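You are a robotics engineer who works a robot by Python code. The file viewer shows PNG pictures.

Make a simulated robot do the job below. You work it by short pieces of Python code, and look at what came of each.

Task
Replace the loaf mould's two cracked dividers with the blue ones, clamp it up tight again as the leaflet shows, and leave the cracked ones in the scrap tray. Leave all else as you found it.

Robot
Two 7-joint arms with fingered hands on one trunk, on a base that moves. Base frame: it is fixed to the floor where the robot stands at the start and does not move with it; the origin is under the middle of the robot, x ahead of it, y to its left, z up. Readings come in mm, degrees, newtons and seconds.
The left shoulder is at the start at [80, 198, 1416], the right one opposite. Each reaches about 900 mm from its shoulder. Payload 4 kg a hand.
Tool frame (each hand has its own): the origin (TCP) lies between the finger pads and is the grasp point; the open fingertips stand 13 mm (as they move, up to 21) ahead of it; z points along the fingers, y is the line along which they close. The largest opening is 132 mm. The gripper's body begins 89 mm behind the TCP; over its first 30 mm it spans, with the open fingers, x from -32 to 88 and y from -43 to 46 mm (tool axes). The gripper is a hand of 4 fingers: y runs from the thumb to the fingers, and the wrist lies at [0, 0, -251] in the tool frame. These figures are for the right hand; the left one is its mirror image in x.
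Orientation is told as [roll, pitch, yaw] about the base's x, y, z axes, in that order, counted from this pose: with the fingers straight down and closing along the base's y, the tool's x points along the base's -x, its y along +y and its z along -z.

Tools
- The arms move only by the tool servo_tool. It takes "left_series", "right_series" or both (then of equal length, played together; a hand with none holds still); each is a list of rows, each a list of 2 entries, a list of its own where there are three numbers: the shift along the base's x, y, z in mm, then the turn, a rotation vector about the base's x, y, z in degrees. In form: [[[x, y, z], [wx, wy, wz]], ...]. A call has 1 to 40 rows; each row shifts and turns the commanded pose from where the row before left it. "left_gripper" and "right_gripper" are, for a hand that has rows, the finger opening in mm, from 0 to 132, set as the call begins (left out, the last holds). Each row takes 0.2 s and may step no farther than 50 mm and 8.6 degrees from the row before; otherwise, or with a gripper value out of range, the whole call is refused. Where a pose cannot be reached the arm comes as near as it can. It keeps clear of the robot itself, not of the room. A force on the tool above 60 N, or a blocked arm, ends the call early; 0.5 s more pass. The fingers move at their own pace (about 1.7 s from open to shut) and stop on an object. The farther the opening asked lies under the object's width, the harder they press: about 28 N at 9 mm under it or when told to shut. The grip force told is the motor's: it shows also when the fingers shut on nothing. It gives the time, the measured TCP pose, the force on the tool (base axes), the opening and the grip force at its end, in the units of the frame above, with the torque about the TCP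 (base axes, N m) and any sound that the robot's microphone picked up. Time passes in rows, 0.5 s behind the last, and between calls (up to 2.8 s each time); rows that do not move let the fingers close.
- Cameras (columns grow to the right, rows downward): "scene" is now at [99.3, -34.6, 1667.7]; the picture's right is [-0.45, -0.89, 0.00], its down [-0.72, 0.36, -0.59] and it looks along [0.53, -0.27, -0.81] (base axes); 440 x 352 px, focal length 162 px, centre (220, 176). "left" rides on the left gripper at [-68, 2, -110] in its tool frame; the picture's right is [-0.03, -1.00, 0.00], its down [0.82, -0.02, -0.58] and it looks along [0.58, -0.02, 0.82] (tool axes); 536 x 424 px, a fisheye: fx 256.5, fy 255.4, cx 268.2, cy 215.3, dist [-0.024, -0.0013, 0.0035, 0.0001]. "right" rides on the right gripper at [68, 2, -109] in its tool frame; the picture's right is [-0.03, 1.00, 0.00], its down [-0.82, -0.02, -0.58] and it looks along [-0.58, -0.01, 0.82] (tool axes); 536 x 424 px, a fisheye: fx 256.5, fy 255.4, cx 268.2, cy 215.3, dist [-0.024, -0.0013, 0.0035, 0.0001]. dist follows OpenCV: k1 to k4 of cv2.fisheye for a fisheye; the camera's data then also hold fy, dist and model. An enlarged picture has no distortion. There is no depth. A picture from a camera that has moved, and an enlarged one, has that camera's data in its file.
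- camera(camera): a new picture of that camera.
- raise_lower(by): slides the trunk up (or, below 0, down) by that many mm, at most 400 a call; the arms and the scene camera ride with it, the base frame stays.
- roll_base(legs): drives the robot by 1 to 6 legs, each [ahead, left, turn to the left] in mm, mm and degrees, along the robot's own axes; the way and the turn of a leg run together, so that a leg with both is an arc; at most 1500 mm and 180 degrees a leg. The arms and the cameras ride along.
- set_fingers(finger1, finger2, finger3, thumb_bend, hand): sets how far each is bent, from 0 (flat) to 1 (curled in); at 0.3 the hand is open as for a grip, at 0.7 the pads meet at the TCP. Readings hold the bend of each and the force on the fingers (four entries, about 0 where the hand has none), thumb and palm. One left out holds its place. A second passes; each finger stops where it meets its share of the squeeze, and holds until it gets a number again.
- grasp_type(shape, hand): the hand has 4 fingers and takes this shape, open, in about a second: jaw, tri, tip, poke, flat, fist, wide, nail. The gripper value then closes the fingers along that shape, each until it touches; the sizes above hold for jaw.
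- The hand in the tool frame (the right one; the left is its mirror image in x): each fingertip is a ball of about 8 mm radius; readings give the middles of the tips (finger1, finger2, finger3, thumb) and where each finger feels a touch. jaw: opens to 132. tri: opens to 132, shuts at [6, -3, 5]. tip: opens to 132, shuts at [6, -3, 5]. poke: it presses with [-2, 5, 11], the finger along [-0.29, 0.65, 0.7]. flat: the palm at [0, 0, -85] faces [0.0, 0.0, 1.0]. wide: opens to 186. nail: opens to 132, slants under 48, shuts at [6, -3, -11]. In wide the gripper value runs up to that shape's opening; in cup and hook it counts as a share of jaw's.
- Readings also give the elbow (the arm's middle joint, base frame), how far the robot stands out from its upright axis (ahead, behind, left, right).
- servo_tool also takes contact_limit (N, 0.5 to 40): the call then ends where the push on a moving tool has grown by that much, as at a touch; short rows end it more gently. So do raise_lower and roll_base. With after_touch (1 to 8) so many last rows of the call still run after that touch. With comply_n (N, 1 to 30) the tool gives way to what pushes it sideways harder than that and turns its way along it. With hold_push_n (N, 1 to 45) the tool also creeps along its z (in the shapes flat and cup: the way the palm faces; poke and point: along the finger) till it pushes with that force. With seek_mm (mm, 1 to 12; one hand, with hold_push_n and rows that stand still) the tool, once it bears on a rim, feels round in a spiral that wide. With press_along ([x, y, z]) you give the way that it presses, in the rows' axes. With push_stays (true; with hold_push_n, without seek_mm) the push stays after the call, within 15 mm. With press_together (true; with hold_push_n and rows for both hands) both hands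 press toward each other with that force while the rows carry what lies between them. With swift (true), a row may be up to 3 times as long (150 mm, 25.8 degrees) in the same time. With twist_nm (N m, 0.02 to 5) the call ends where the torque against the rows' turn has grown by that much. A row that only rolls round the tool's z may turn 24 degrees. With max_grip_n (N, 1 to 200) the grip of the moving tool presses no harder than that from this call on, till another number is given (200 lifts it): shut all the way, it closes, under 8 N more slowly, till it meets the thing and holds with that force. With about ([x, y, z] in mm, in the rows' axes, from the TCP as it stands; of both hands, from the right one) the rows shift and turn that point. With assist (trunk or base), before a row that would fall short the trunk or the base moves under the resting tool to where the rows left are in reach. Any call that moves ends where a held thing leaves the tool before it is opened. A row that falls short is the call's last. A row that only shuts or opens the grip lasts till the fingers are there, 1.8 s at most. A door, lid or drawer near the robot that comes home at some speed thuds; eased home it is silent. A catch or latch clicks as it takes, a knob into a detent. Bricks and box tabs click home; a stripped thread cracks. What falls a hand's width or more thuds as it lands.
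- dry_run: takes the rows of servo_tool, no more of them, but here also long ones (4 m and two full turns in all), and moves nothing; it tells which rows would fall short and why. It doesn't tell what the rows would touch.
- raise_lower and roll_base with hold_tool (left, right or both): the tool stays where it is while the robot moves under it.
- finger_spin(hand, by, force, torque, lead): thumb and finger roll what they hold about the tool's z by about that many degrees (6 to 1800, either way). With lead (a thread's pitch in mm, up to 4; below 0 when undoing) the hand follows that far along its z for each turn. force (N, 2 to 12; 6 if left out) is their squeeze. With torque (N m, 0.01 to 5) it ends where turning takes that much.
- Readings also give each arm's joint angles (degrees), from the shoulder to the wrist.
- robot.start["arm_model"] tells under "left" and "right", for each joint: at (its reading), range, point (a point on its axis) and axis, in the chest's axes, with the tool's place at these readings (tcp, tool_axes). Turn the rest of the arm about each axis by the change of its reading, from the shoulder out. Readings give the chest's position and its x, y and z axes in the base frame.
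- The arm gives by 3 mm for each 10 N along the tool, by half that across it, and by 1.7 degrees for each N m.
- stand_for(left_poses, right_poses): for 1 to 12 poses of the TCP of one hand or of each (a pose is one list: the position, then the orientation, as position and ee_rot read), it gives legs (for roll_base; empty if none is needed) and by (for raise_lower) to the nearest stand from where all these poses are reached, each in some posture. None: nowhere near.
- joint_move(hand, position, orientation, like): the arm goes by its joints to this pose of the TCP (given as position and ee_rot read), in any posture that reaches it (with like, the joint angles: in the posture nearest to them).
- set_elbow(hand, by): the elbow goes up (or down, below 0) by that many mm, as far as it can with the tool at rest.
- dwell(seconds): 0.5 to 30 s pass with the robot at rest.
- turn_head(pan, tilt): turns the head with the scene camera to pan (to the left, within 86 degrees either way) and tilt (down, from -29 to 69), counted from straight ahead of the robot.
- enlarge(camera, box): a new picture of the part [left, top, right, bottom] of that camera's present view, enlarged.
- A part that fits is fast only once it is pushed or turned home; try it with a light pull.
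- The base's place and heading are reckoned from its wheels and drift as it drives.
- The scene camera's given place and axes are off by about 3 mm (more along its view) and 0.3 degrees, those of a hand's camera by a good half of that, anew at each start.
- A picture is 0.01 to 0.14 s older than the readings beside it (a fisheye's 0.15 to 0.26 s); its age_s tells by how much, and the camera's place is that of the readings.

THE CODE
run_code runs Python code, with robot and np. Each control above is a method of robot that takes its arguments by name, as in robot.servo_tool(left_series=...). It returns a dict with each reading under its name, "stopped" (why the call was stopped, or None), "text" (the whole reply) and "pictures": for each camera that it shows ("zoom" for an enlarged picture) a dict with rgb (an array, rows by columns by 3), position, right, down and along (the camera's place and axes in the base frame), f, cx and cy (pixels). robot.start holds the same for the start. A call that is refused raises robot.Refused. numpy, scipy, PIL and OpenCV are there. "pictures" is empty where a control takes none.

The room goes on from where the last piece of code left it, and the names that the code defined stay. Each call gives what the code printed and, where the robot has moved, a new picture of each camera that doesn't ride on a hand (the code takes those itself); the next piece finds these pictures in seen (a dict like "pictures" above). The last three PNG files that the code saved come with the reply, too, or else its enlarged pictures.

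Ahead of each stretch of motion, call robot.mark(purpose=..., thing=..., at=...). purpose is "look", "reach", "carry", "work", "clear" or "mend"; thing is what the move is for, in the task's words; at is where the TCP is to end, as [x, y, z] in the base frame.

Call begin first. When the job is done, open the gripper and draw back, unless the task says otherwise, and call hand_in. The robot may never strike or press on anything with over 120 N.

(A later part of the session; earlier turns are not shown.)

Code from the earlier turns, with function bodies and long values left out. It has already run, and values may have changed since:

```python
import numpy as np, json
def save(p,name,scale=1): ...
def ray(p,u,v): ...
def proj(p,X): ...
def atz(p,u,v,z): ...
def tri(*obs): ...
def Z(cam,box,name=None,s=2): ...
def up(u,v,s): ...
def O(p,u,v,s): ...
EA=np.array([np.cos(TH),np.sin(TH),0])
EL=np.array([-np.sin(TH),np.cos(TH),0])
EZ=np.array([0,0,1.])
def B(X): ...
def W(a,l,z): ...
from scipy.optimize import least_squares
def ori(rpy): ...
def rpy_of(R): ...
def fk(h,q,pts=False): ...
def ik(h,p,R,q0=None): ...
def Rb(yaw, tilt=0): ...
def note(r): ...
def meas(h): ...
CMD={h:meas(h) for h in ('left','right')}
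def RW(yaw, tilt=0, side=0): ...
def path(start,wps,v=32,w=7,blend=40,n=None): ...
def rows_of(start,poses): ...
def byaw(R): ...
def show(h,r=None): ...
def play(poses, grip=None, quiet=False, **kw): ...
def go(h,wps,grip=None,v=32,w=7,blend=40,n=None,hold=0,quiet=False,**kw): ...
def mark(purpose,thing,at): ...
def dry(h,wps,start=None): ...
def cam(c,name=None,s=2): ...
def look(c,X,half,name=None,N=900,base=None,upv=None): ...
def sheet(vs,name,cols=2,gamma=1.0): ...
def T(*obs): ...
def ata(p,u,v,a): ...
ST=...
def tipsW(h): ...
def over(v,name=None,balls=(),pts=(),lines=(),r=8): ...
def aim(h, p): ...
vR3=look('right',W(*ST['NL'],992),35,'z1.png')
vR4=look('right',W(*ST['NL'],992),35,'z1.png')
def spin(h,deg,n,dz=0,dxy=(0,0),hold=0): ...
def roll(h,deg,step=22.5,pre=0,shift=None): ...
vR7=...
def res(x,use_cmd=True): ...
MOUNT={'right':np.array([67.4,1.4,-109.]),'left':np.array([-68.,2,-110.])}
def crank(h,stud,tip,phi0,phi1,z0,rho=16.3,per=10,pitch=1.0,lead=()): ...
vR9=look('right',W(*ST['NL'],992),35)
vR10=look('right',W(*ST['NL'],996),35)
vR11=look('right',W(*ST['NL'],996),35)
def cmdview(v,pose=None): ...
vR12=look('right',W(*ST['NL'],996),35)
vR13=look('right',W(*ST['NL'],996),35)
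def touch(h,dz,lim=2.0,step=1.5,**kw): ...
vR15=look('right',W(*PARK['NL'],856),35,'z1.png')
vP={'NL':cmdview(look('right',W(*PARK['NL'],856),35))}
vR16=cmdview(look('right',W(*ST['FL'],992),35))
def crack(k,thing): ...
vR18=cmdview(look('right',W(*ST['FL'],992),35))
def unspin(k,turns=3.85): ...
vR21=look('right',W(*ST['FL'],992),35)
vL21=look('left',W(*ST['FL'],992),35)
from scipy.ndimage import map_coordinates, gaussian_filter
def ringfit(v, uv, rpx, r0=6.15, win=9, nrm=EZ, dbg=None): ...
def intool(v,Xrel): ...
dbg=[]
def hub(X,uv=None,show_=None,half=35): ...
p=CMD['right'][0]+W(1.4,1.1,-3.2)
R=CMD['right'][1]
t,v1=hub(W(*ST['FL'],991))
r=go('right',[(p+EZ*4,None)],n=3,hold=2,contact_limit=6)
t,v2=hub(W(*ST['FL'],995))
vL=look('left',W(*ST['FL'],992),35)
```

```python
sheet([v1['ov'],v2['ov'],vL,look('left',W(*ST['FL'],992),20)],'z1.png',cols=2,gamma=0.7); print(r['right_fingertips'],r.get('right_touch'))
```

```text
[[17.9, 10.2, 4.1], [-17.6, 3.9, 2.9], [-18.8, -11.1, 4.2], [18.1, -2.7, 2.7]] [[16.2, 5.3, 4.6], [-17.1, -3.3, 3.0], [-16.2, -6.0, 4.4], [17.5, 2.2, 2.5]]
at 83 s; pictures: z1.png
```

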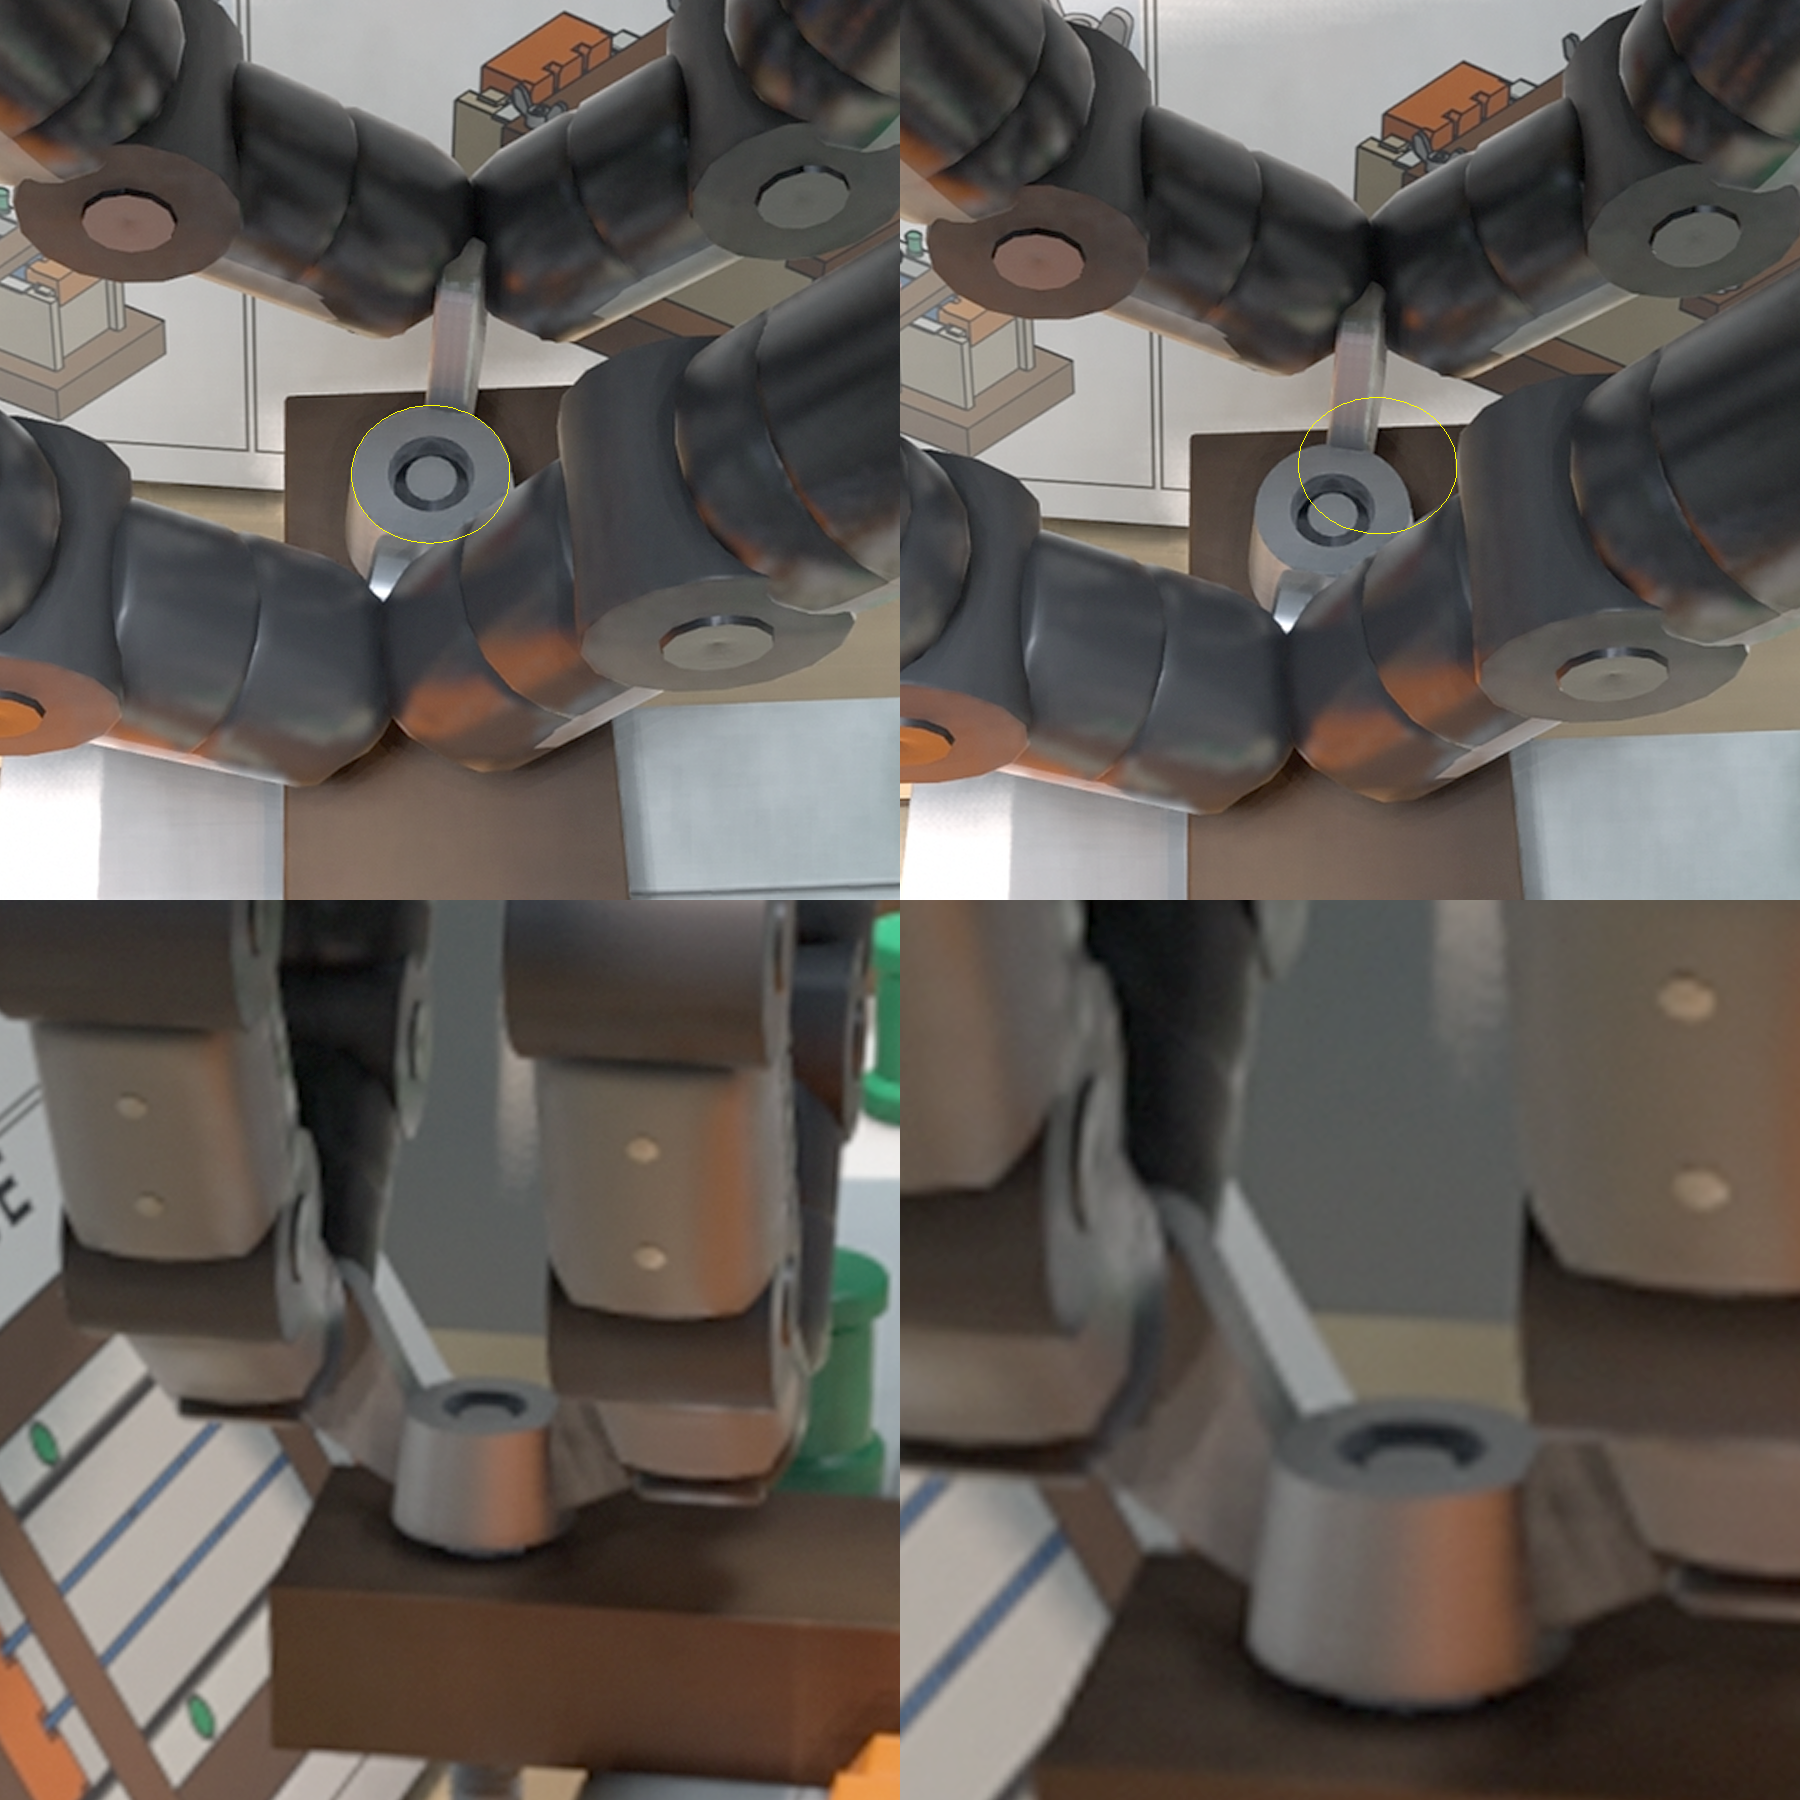

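```python
def rise(v,uvr,uvt,rp=79):
    Y,n=ringfit(v,uvr,rp); U,m=ringfit(v,uvt,rp*1.9/6.15,r0=1.9,win=5); d=U/np.linalg.norm(U)
    s=(d[:2]@Y[:2])/(d[:2]@d[:2]); return round(float(Y[2]-s*d[2]),2),n,m
for nm,v,a,b in (('NL0',vR3,(436,490),(434,480)),('NL.5',vR7,(415,477),(414,470)),('NL1.5',vR9,(453,483),(452,481)),('NL5.5',vR10,(469,489),(465,501)),('NL6.5',vR11,(483,519),(482,530)),('NL6.5',vR12,(467,490),(464,501)),('FL0',vR16,(449,487),(450,476)),('FL.25',vR18,(417,493),(417,483)),('FL',vR21,(420,461),(420,466)),('FL',v1,(431,474),(431,479))):
    print(nm,rise(v,a,b))
CMD['right']=(p+EZ*0.3,R)
ps=roll('right',180,20,shift=(0,0,0.8)); ps+=[ps[-1]]*2
r=play({'right':ps},twist_nm=0.4); print(r['right_mean force'])
t,v1=hub(W(*ST['FL'],991)); sheet([v1['ov'],look('left',W(*ST['FL'],992),35)],'z1.png',gamma=0.7)
```

```text
NL0 (-1.39, 97, 120)
NL.5 (-0.94, 100, 120)
NL1.5 (0.01, 101, 120)
NL5.5 (1.94, 99, 116)
NL6.5 (1.92, 98, 120)
NL6.5 (2.07, 104, 111)
FL0 (-1.42, 104, 120)
FL.25 (-1.21, 97, 119)
FL (0.74, 97, 120)
FL (0.78, 77, 120)
right: t=85.5 B=[ 712.2 -204.9 1003.7] rpy=[  0.    0.1 179.9] d=[-1.3  0.3  3.5] F=[ 3.1 -0.8 -0.1] M=[-0.04, 0.01, -0.04] w=1.9 g=12.0 ff=[11.5, 7.7, 10.7, 0.1, 6.8, 0.0]
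[1.75, -1.65, 0.26]
hub in tool [-0.8  0.  11.3] inliers 82 world [ 711.1 -204.7  992.7]
at 86 s; pictures: scene, z1.png
```

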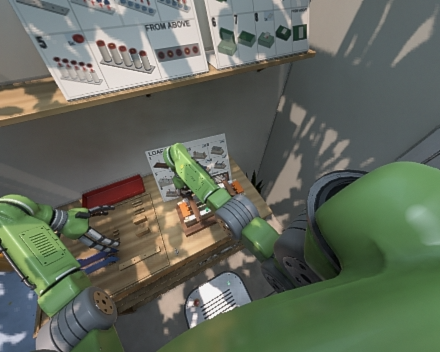

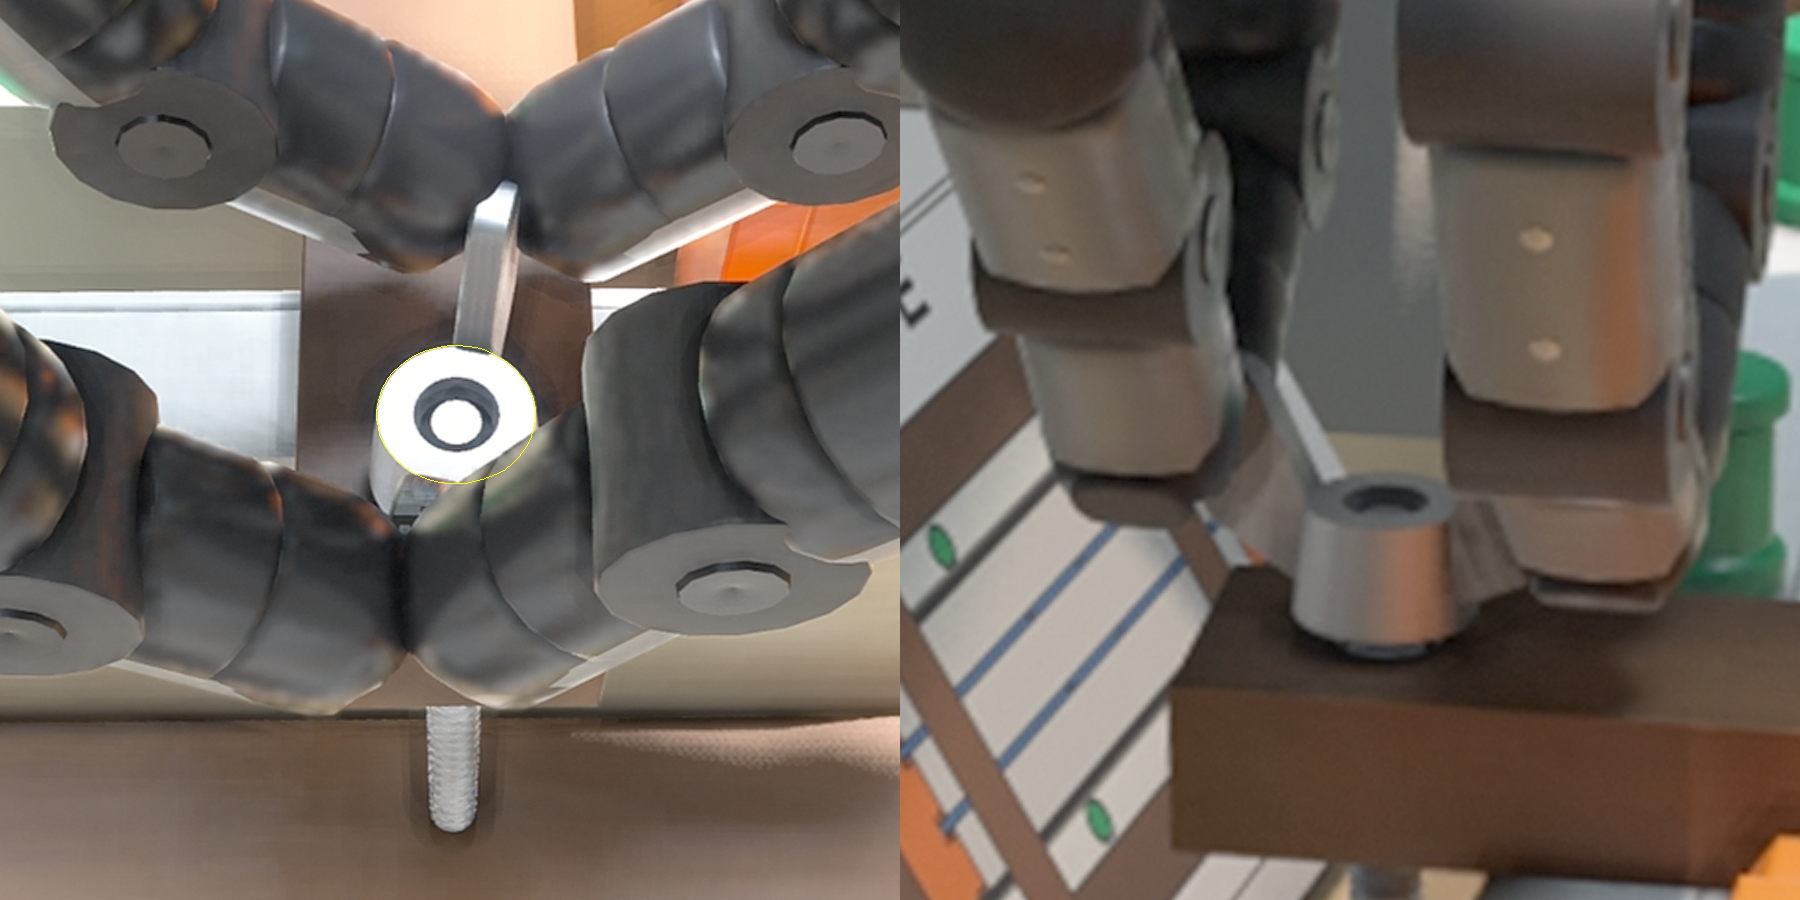

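```python
print(rise(v1,(457,414),(456,422)))
r=play({'right':roll('right',-190,24,pre=1)+[]},{'right':30},quiet=True)
p,R=CMD['right']
ps=[(p,R)]*3; CMD['right']=(p,R); ps+=roll('right',100,20); c=CMD['right']; CMD['right']=ps[-1]; ps+=roll('right',100,20,shift=(0,0,1.5)); ps+=[ps[-1]]*2; CMD['right']=c
r=play({'right':ps},{'right':0},twist_nm=0.4,max_grip_n=12); print(r['right_mean force'],r['right_joint angles'])
t,v1=hub(W(*ST['FL'],992)); sheet([v1['ov'],look('left',W(*ST['FL'],992),35)],'z1.png',gamma=0.7)
```

```text
(1.3, 81, 120)
right: t=93.5 B=[ 713.1 -203.5 1005.1] rpy=[  -0.1    0.  -170. ] d=[-0.3  1.7  3.4] F=[ 8.6  1.6 -3.1] M=[0.01, -0.05, -0.02] w=0.1 g=11.9 ff=[11.5, 11.1, 12.2, 0.1, 10.6, 0.1]
[7.22, -1.05, -2.89] [-14.7, -2.2, 77.4, 21.8, 139.5, 119.4, -126.2]
hub in tool [-2.8  0.5 12.4] inliers 91 world [ 711.4 -203.8  993. ]
at 93 s; pictures: scene, z1.png
```

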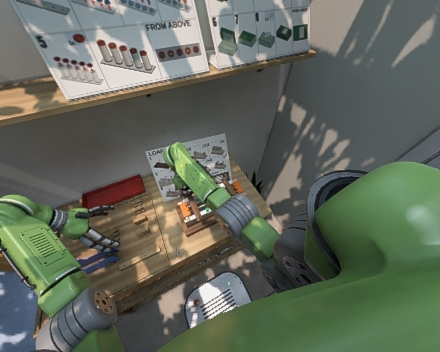

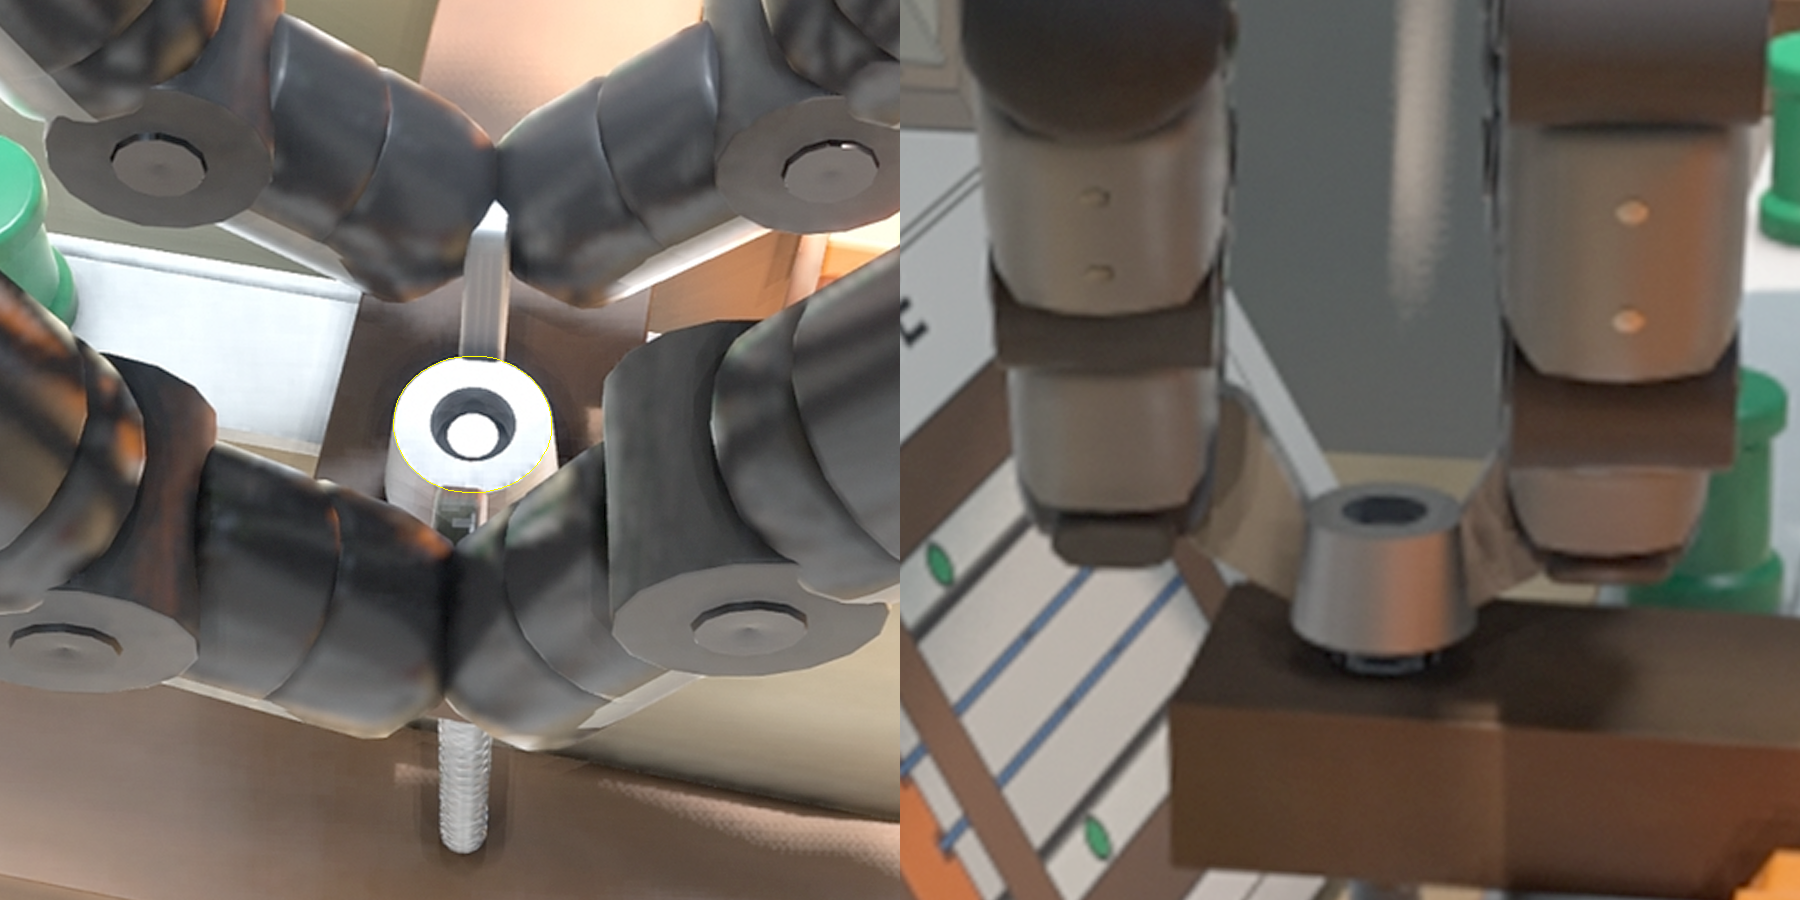

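```python
print(rise(v1,(473,424),(473,435)))
ps=roll('right',38,13,shift=(-2.0,0,0)); ps+=[ps[-1]]*3
r=play({'right':ps},twist_nm=0.4); print(r['right_mean force'],r['right_joint angles'])
t,v1=hub(W(*ST['FL'],992)); sheet([v1['ov'],look('left',W(*ST['FL'],992),35)],'z1.png',gamma=0.7)
```

```text
(1.87, 90, 120)
right: t=95.0 B=[ 711.5 -202.1 1004.8] rpy=[  -0.3    0.2 -132. ] d=[0.1 3.1 3.1] F=[ 9.   4.7 -3.4] M=[0.01, 0.0, 0.02] w=0.1 g=12.3 ff=[12.9, 12.5, 11.7, 0.0, 9.4, 0.0]
[10.28, 0.45, -2.38] [-14.7, -2.8, 81.7, 16.6, 141.0, 117.2, -162.8]
hub in tool [-2.6  1.3 12.4] inliers 94 world [ 711.8 -204.7  992.7]
at 95 s; pictures: scene, z1.png
```

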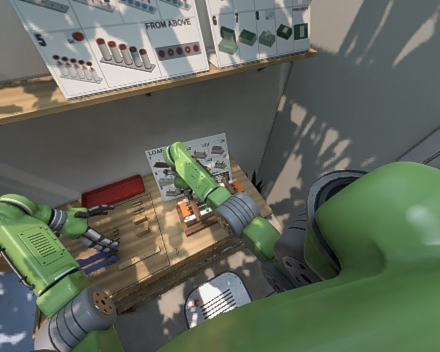

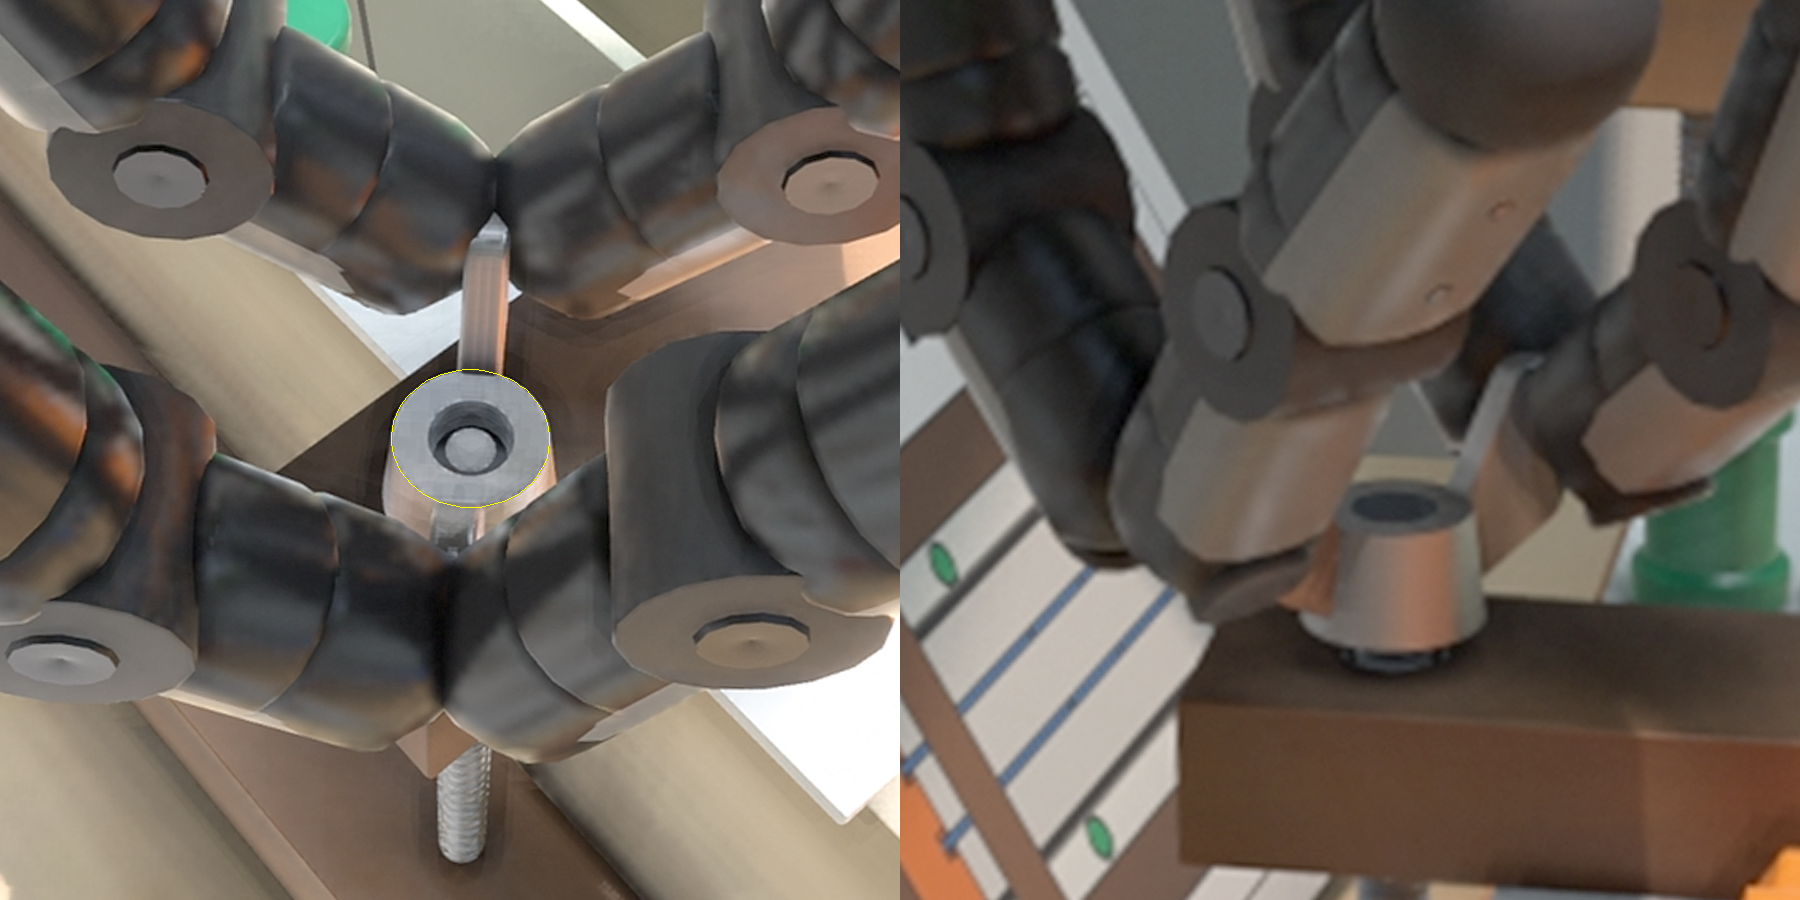

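```python
mark('mend','far left wing nut',CMD['right'][0]+W(2.8,1.3,0))
r=go('right',[(CMD['right'][0]+W(2.8,1.3,0),None)],n=1,hold=3); print(B(r['right_mean force']))
t,v1=hub(W(*ST['FL'],992)); print(rise(v1,tuple(proj(v1,v1['position']+v1['hubrel'])),tuple(proj(v1,v1['position']+v1['hubrel']-EZ*2))))
sheet([v1['ov'],look('left',W(*ST['FL'],992),35)],'z1.png',gamma=0.7)
```

```text
right: t=95.9 B=[ 712.6 -201.3 1004.3] rpy=[  -0.4   -0.1 -132.1] d=[-1.7  2.7  2.6] F=[ 3.   1.2 -2.6] M=[-0.02, 0.04, 0.0] w=0.1 g=12.1 ff=[10.1, 12.2, 12.4, 0.0, 8.7, 0.0]
[ 3.8  2.2 -2.1]
hub in tool [-2.8  0.9 12.6] inliers 94 world [ 711.1 -204.7  992. ]
(1.96, 92, 115)
at 96 s; pictures: scene, z1.png
```

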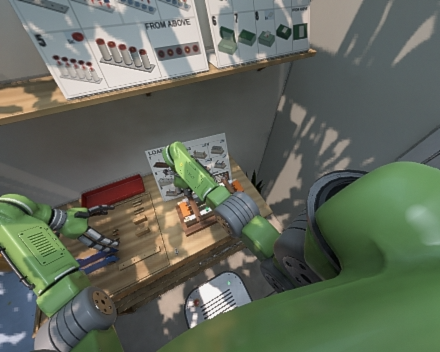

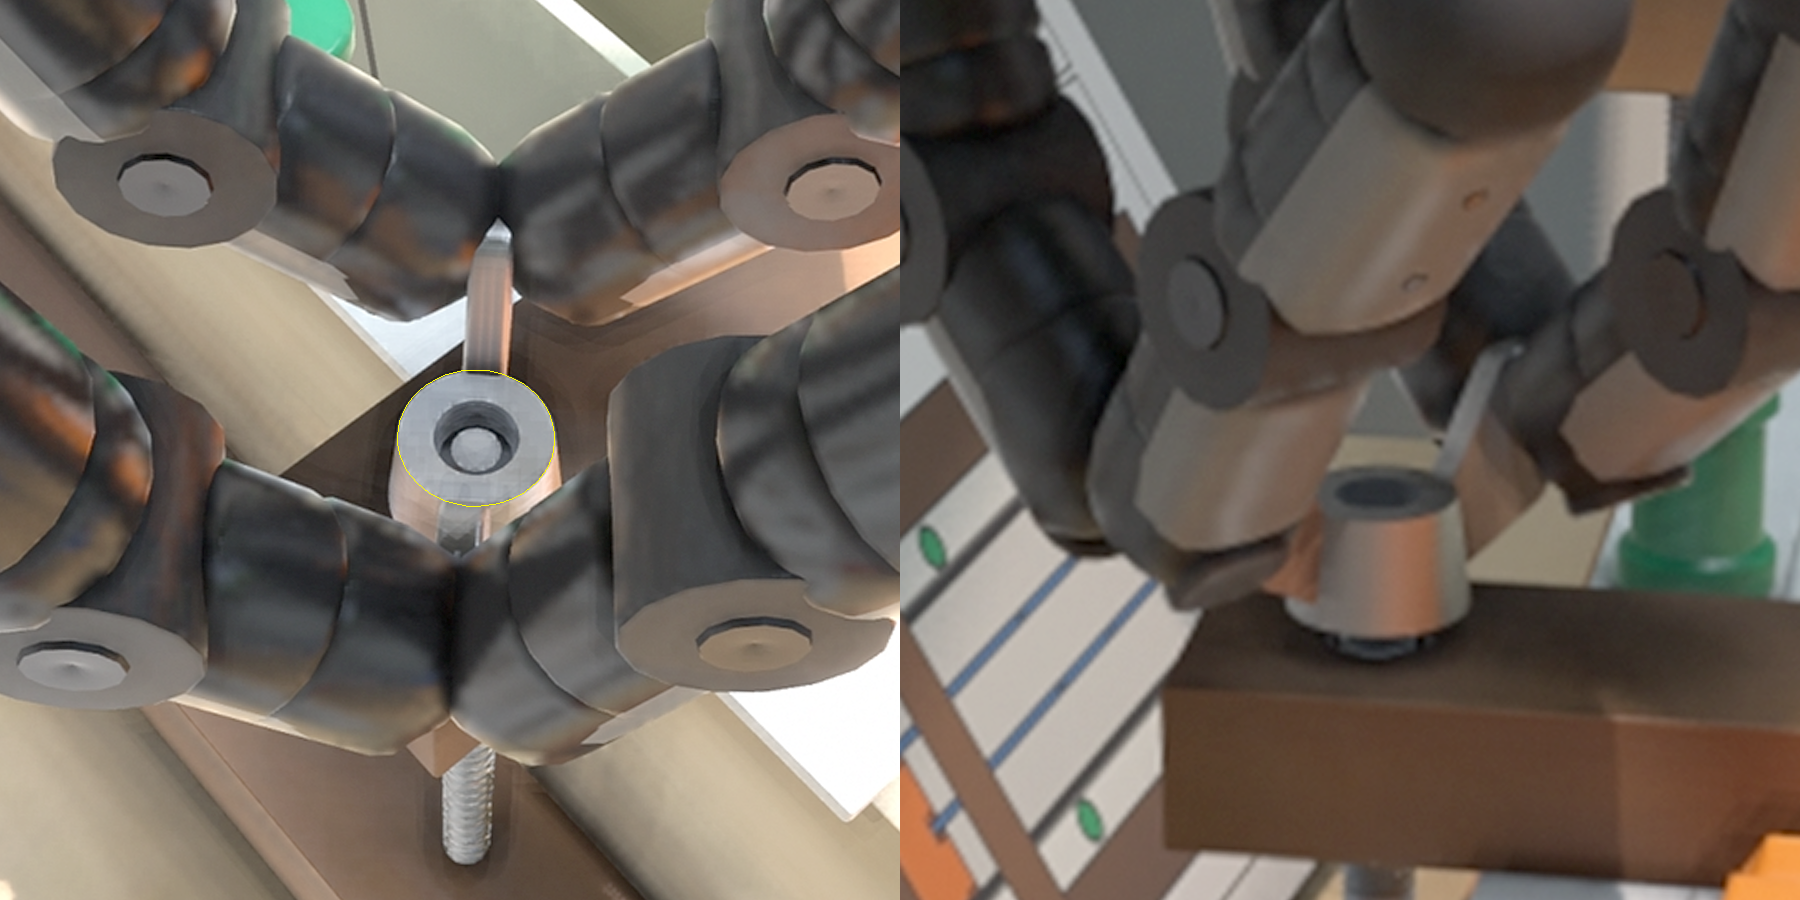

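```python
ST['FL']=np.array([712.8,-206.2])
mark('work','far left wing nut',W(*ST['FL'],1004))
cur=B(CMD['right'][0]); ps=roll('right',-184,23,shift=(ST['FL'][0]-cur[0],ST['FL'][1]-cur[1],-1.2)); ps=[ps[0]]+ps+[ps[-1]]
r=play({'right':ps},{'right':30}); print(B(CMD['right'][0]),r['right_joint angles'])
t,v1=hub(W(*ST['FL'],992)); sheet([v1['ov'],look('left',W(*ST['FL'],992),35)],'z1.png',gamma=0.7)
```

```text
right: t=99.0 B=[ 710.8 -205.4 1003.2] rpy=[-0.1  0.  43.8] d=[-2.   0.8  2.7] F=[-0.7 -0.2  0.1] M=[0.03, 0.03, 0.0] w=29.6 g=0.0 ff=[0.1, 0.0, 0.1, 0.0, 0.1, 0.0]
[ 712.8 -206.2 1000.5] [-14.7, 1.7, 57.7, 46.3, 130.5, 133.6, 11.1]
hub in tool [ 3.5 -0.7 10.4] inliers 44 world [ 707.6 -208.   993.1]
at 99 s; pictures: scene, z1.png
```

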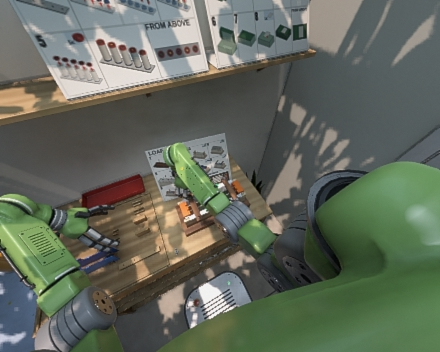

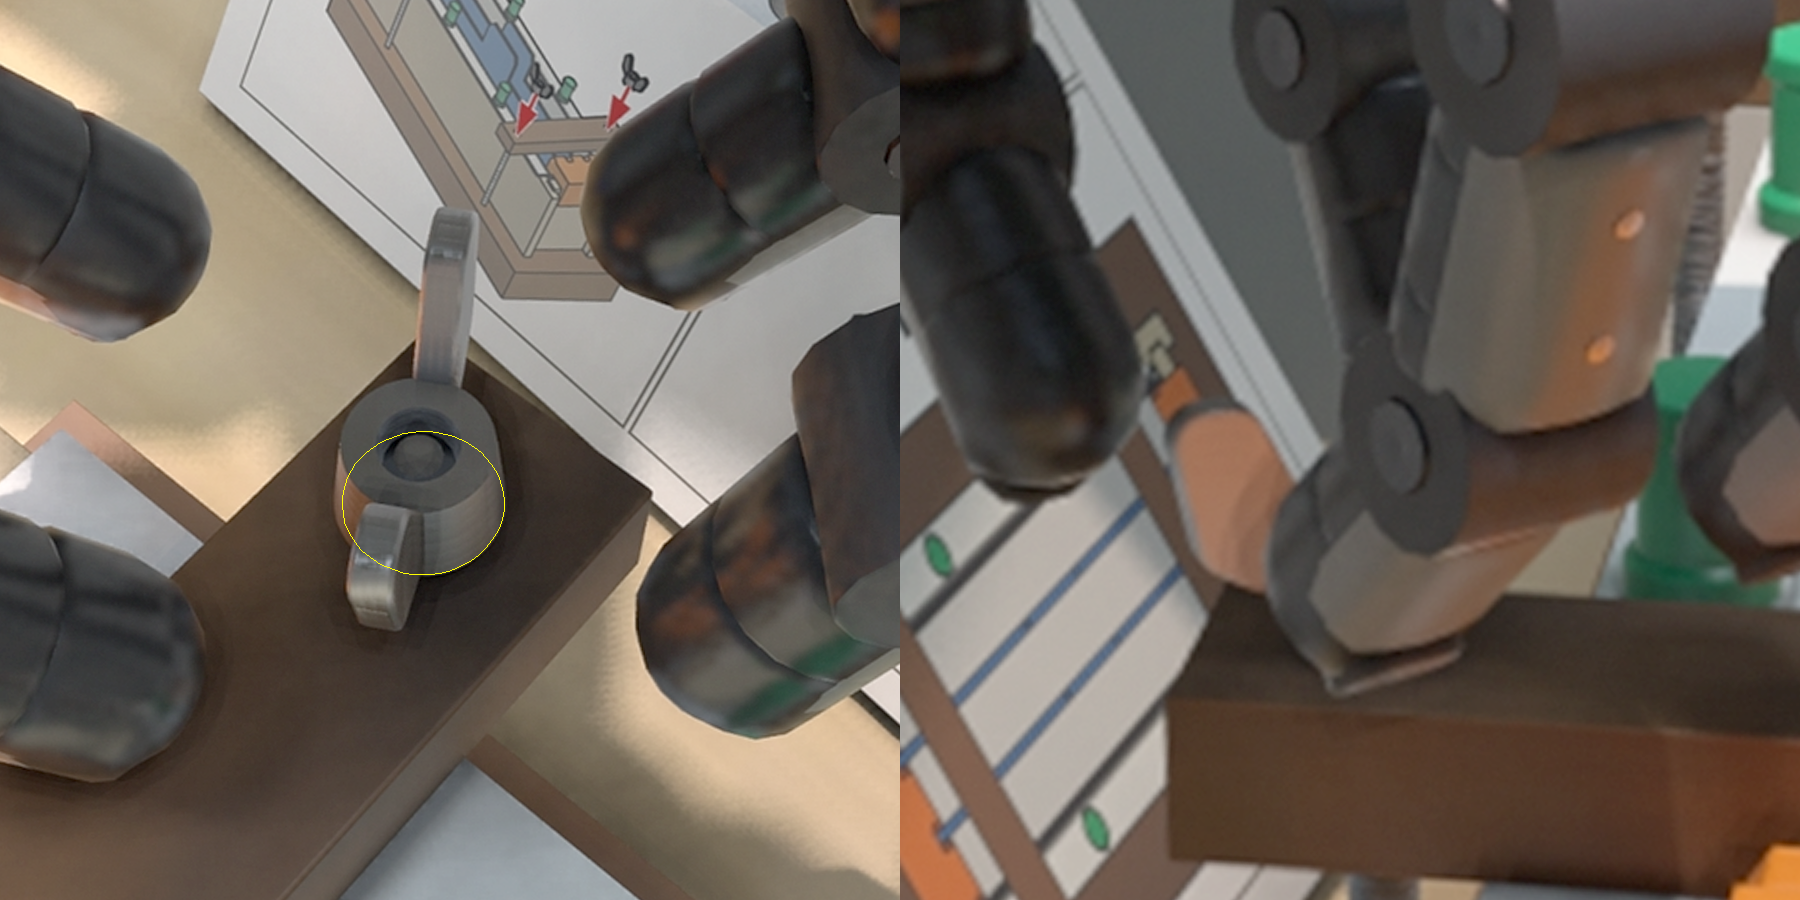

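```python
t,v1=hub(W(*ST['FL'],992),uv=(419,446)); print(rise(v1,(419,446),(420,456)))
sheet([v1['ov']],'z1.png',cols=1,gamma=0.6)
```

```text
hub in tool [-2.7 -0.6 12.4] inliers 93 world [ 712.  -203.6  991.1]
(1.92, 93, 95)
at 99 s; pictures: z1.png
```

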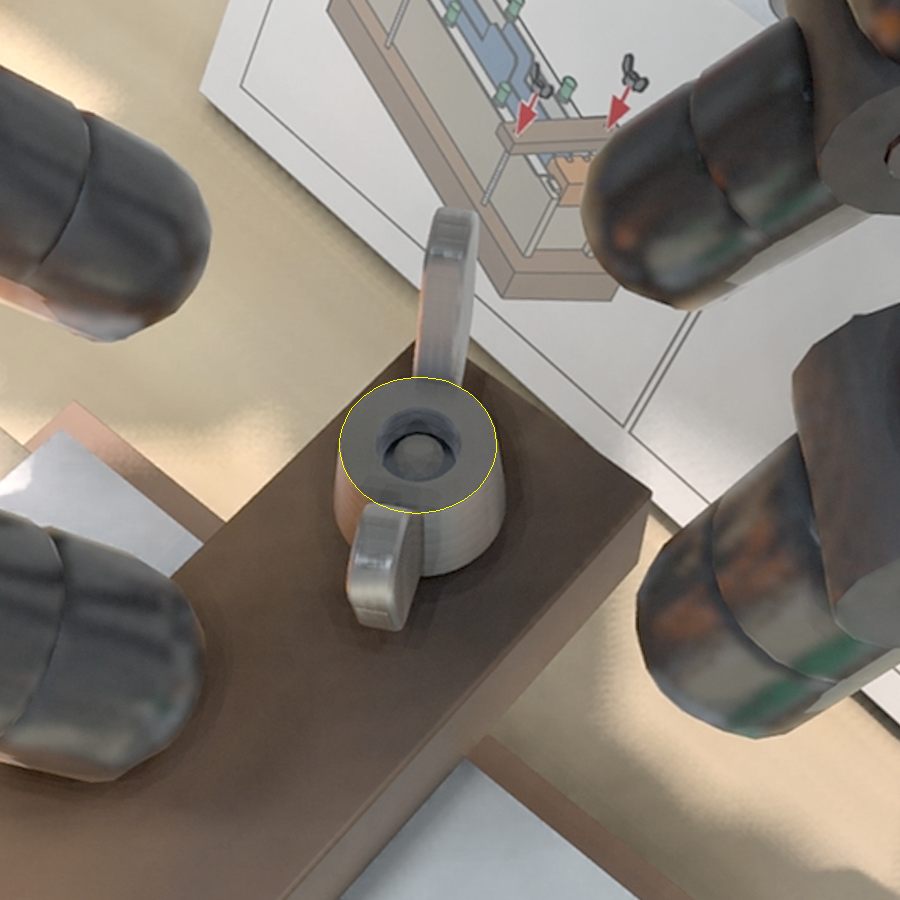

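```python
MOUNT['right']=np.array([68.9,1.6,-109.])
SW={'FL':np.array([711.5,-204.2])}   # stud places in the readings' frame
p=CMD['right'][0]+W(0.8,1.1,-1.0); R=RW(37)
ps=[(p,R)]*4; c=CMD['right']; CMD['right']=ps[-1]; ps+=roll('right',90,22.5); CMD['right']=ps[-1]; ps+=roll('right',90,22.5,shift=(0,0,2.0)); ps+=[ps[-1]]*3; CMD['right']=c
r=play({'right':ps},{'right':0},twist_nm=0.4,max_grip_n=10); print(B(r['right_mean force']),r['right_joint angles'])
v1=look('right',W(*SW['FL'],992),35); sheet([v1,look('left',W(*SW['FL'],992),35)],'z1.png',gamma=0.7)
```

```text
right: t=102.3 B=[ 712.1 -204.1 1003.3] rpy=[  -0.2   -0.3 -143.1] d=[-1.5  1.   1.8] F=[ 2.6  2.1 -3.6] M=[0.03, -0.06, -0.03] w=0.0 g=10.0 ff=[9.5, 7.0, 9.2, 0.0, 6.8, 0.1]
[ 2.9  2.2 -3.5] [-14.7, -1.8, 77.7, 20.1, 139.9, 118.7, -152.6]
at 102 s; pictures: scene, z1.png
```

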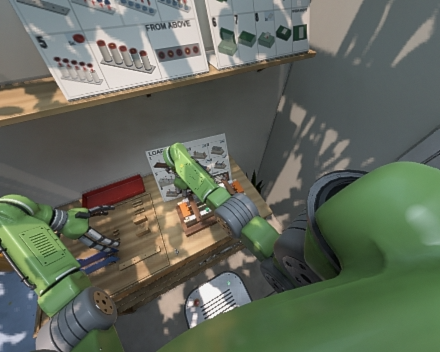

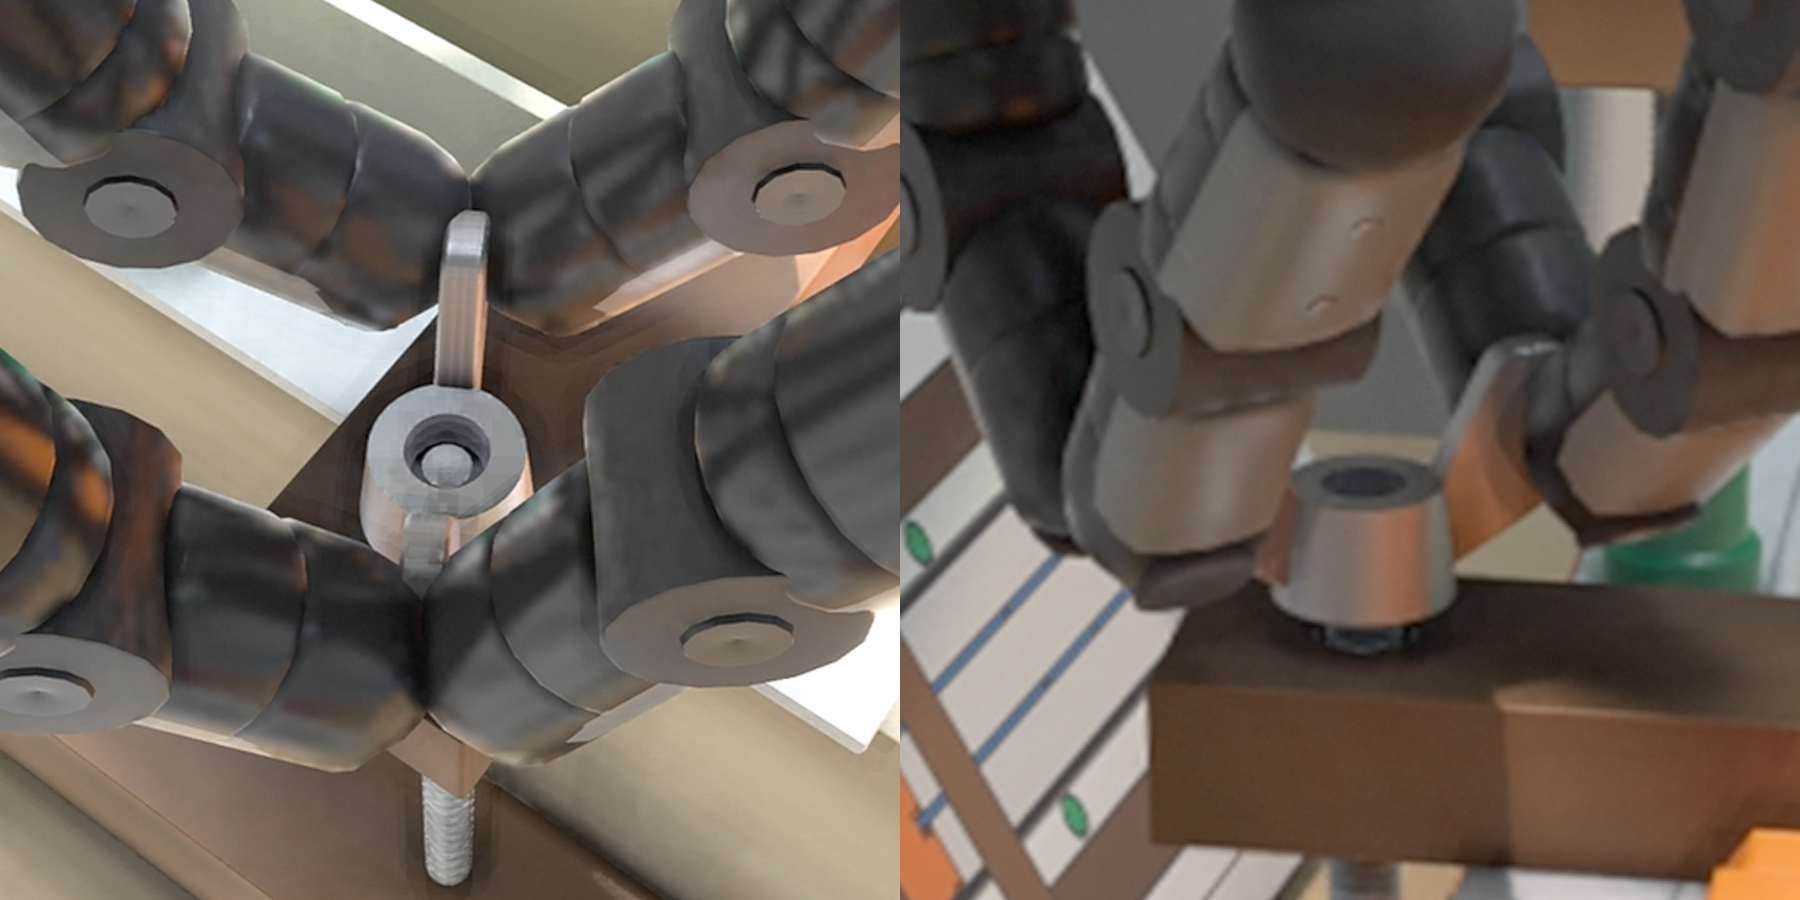

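```python
print(rise(v1,(446,451),(447,466))); t,v1=hub(W(*SW['FL'],992),uv=(446,451))
v2=look('right',v1['position']+v1['hubrel'],9); sheet([v2,look('left',W(*SW['FL'],985),14)],'z1.png',gamma=0.6)
```

```text
(2.46, 98, 100)
hub in tool [-0.2  0.2  9.8] inliers 97 world [ 711.9 -204.2  992.5]
at 102 s; pictures: z1.png
```

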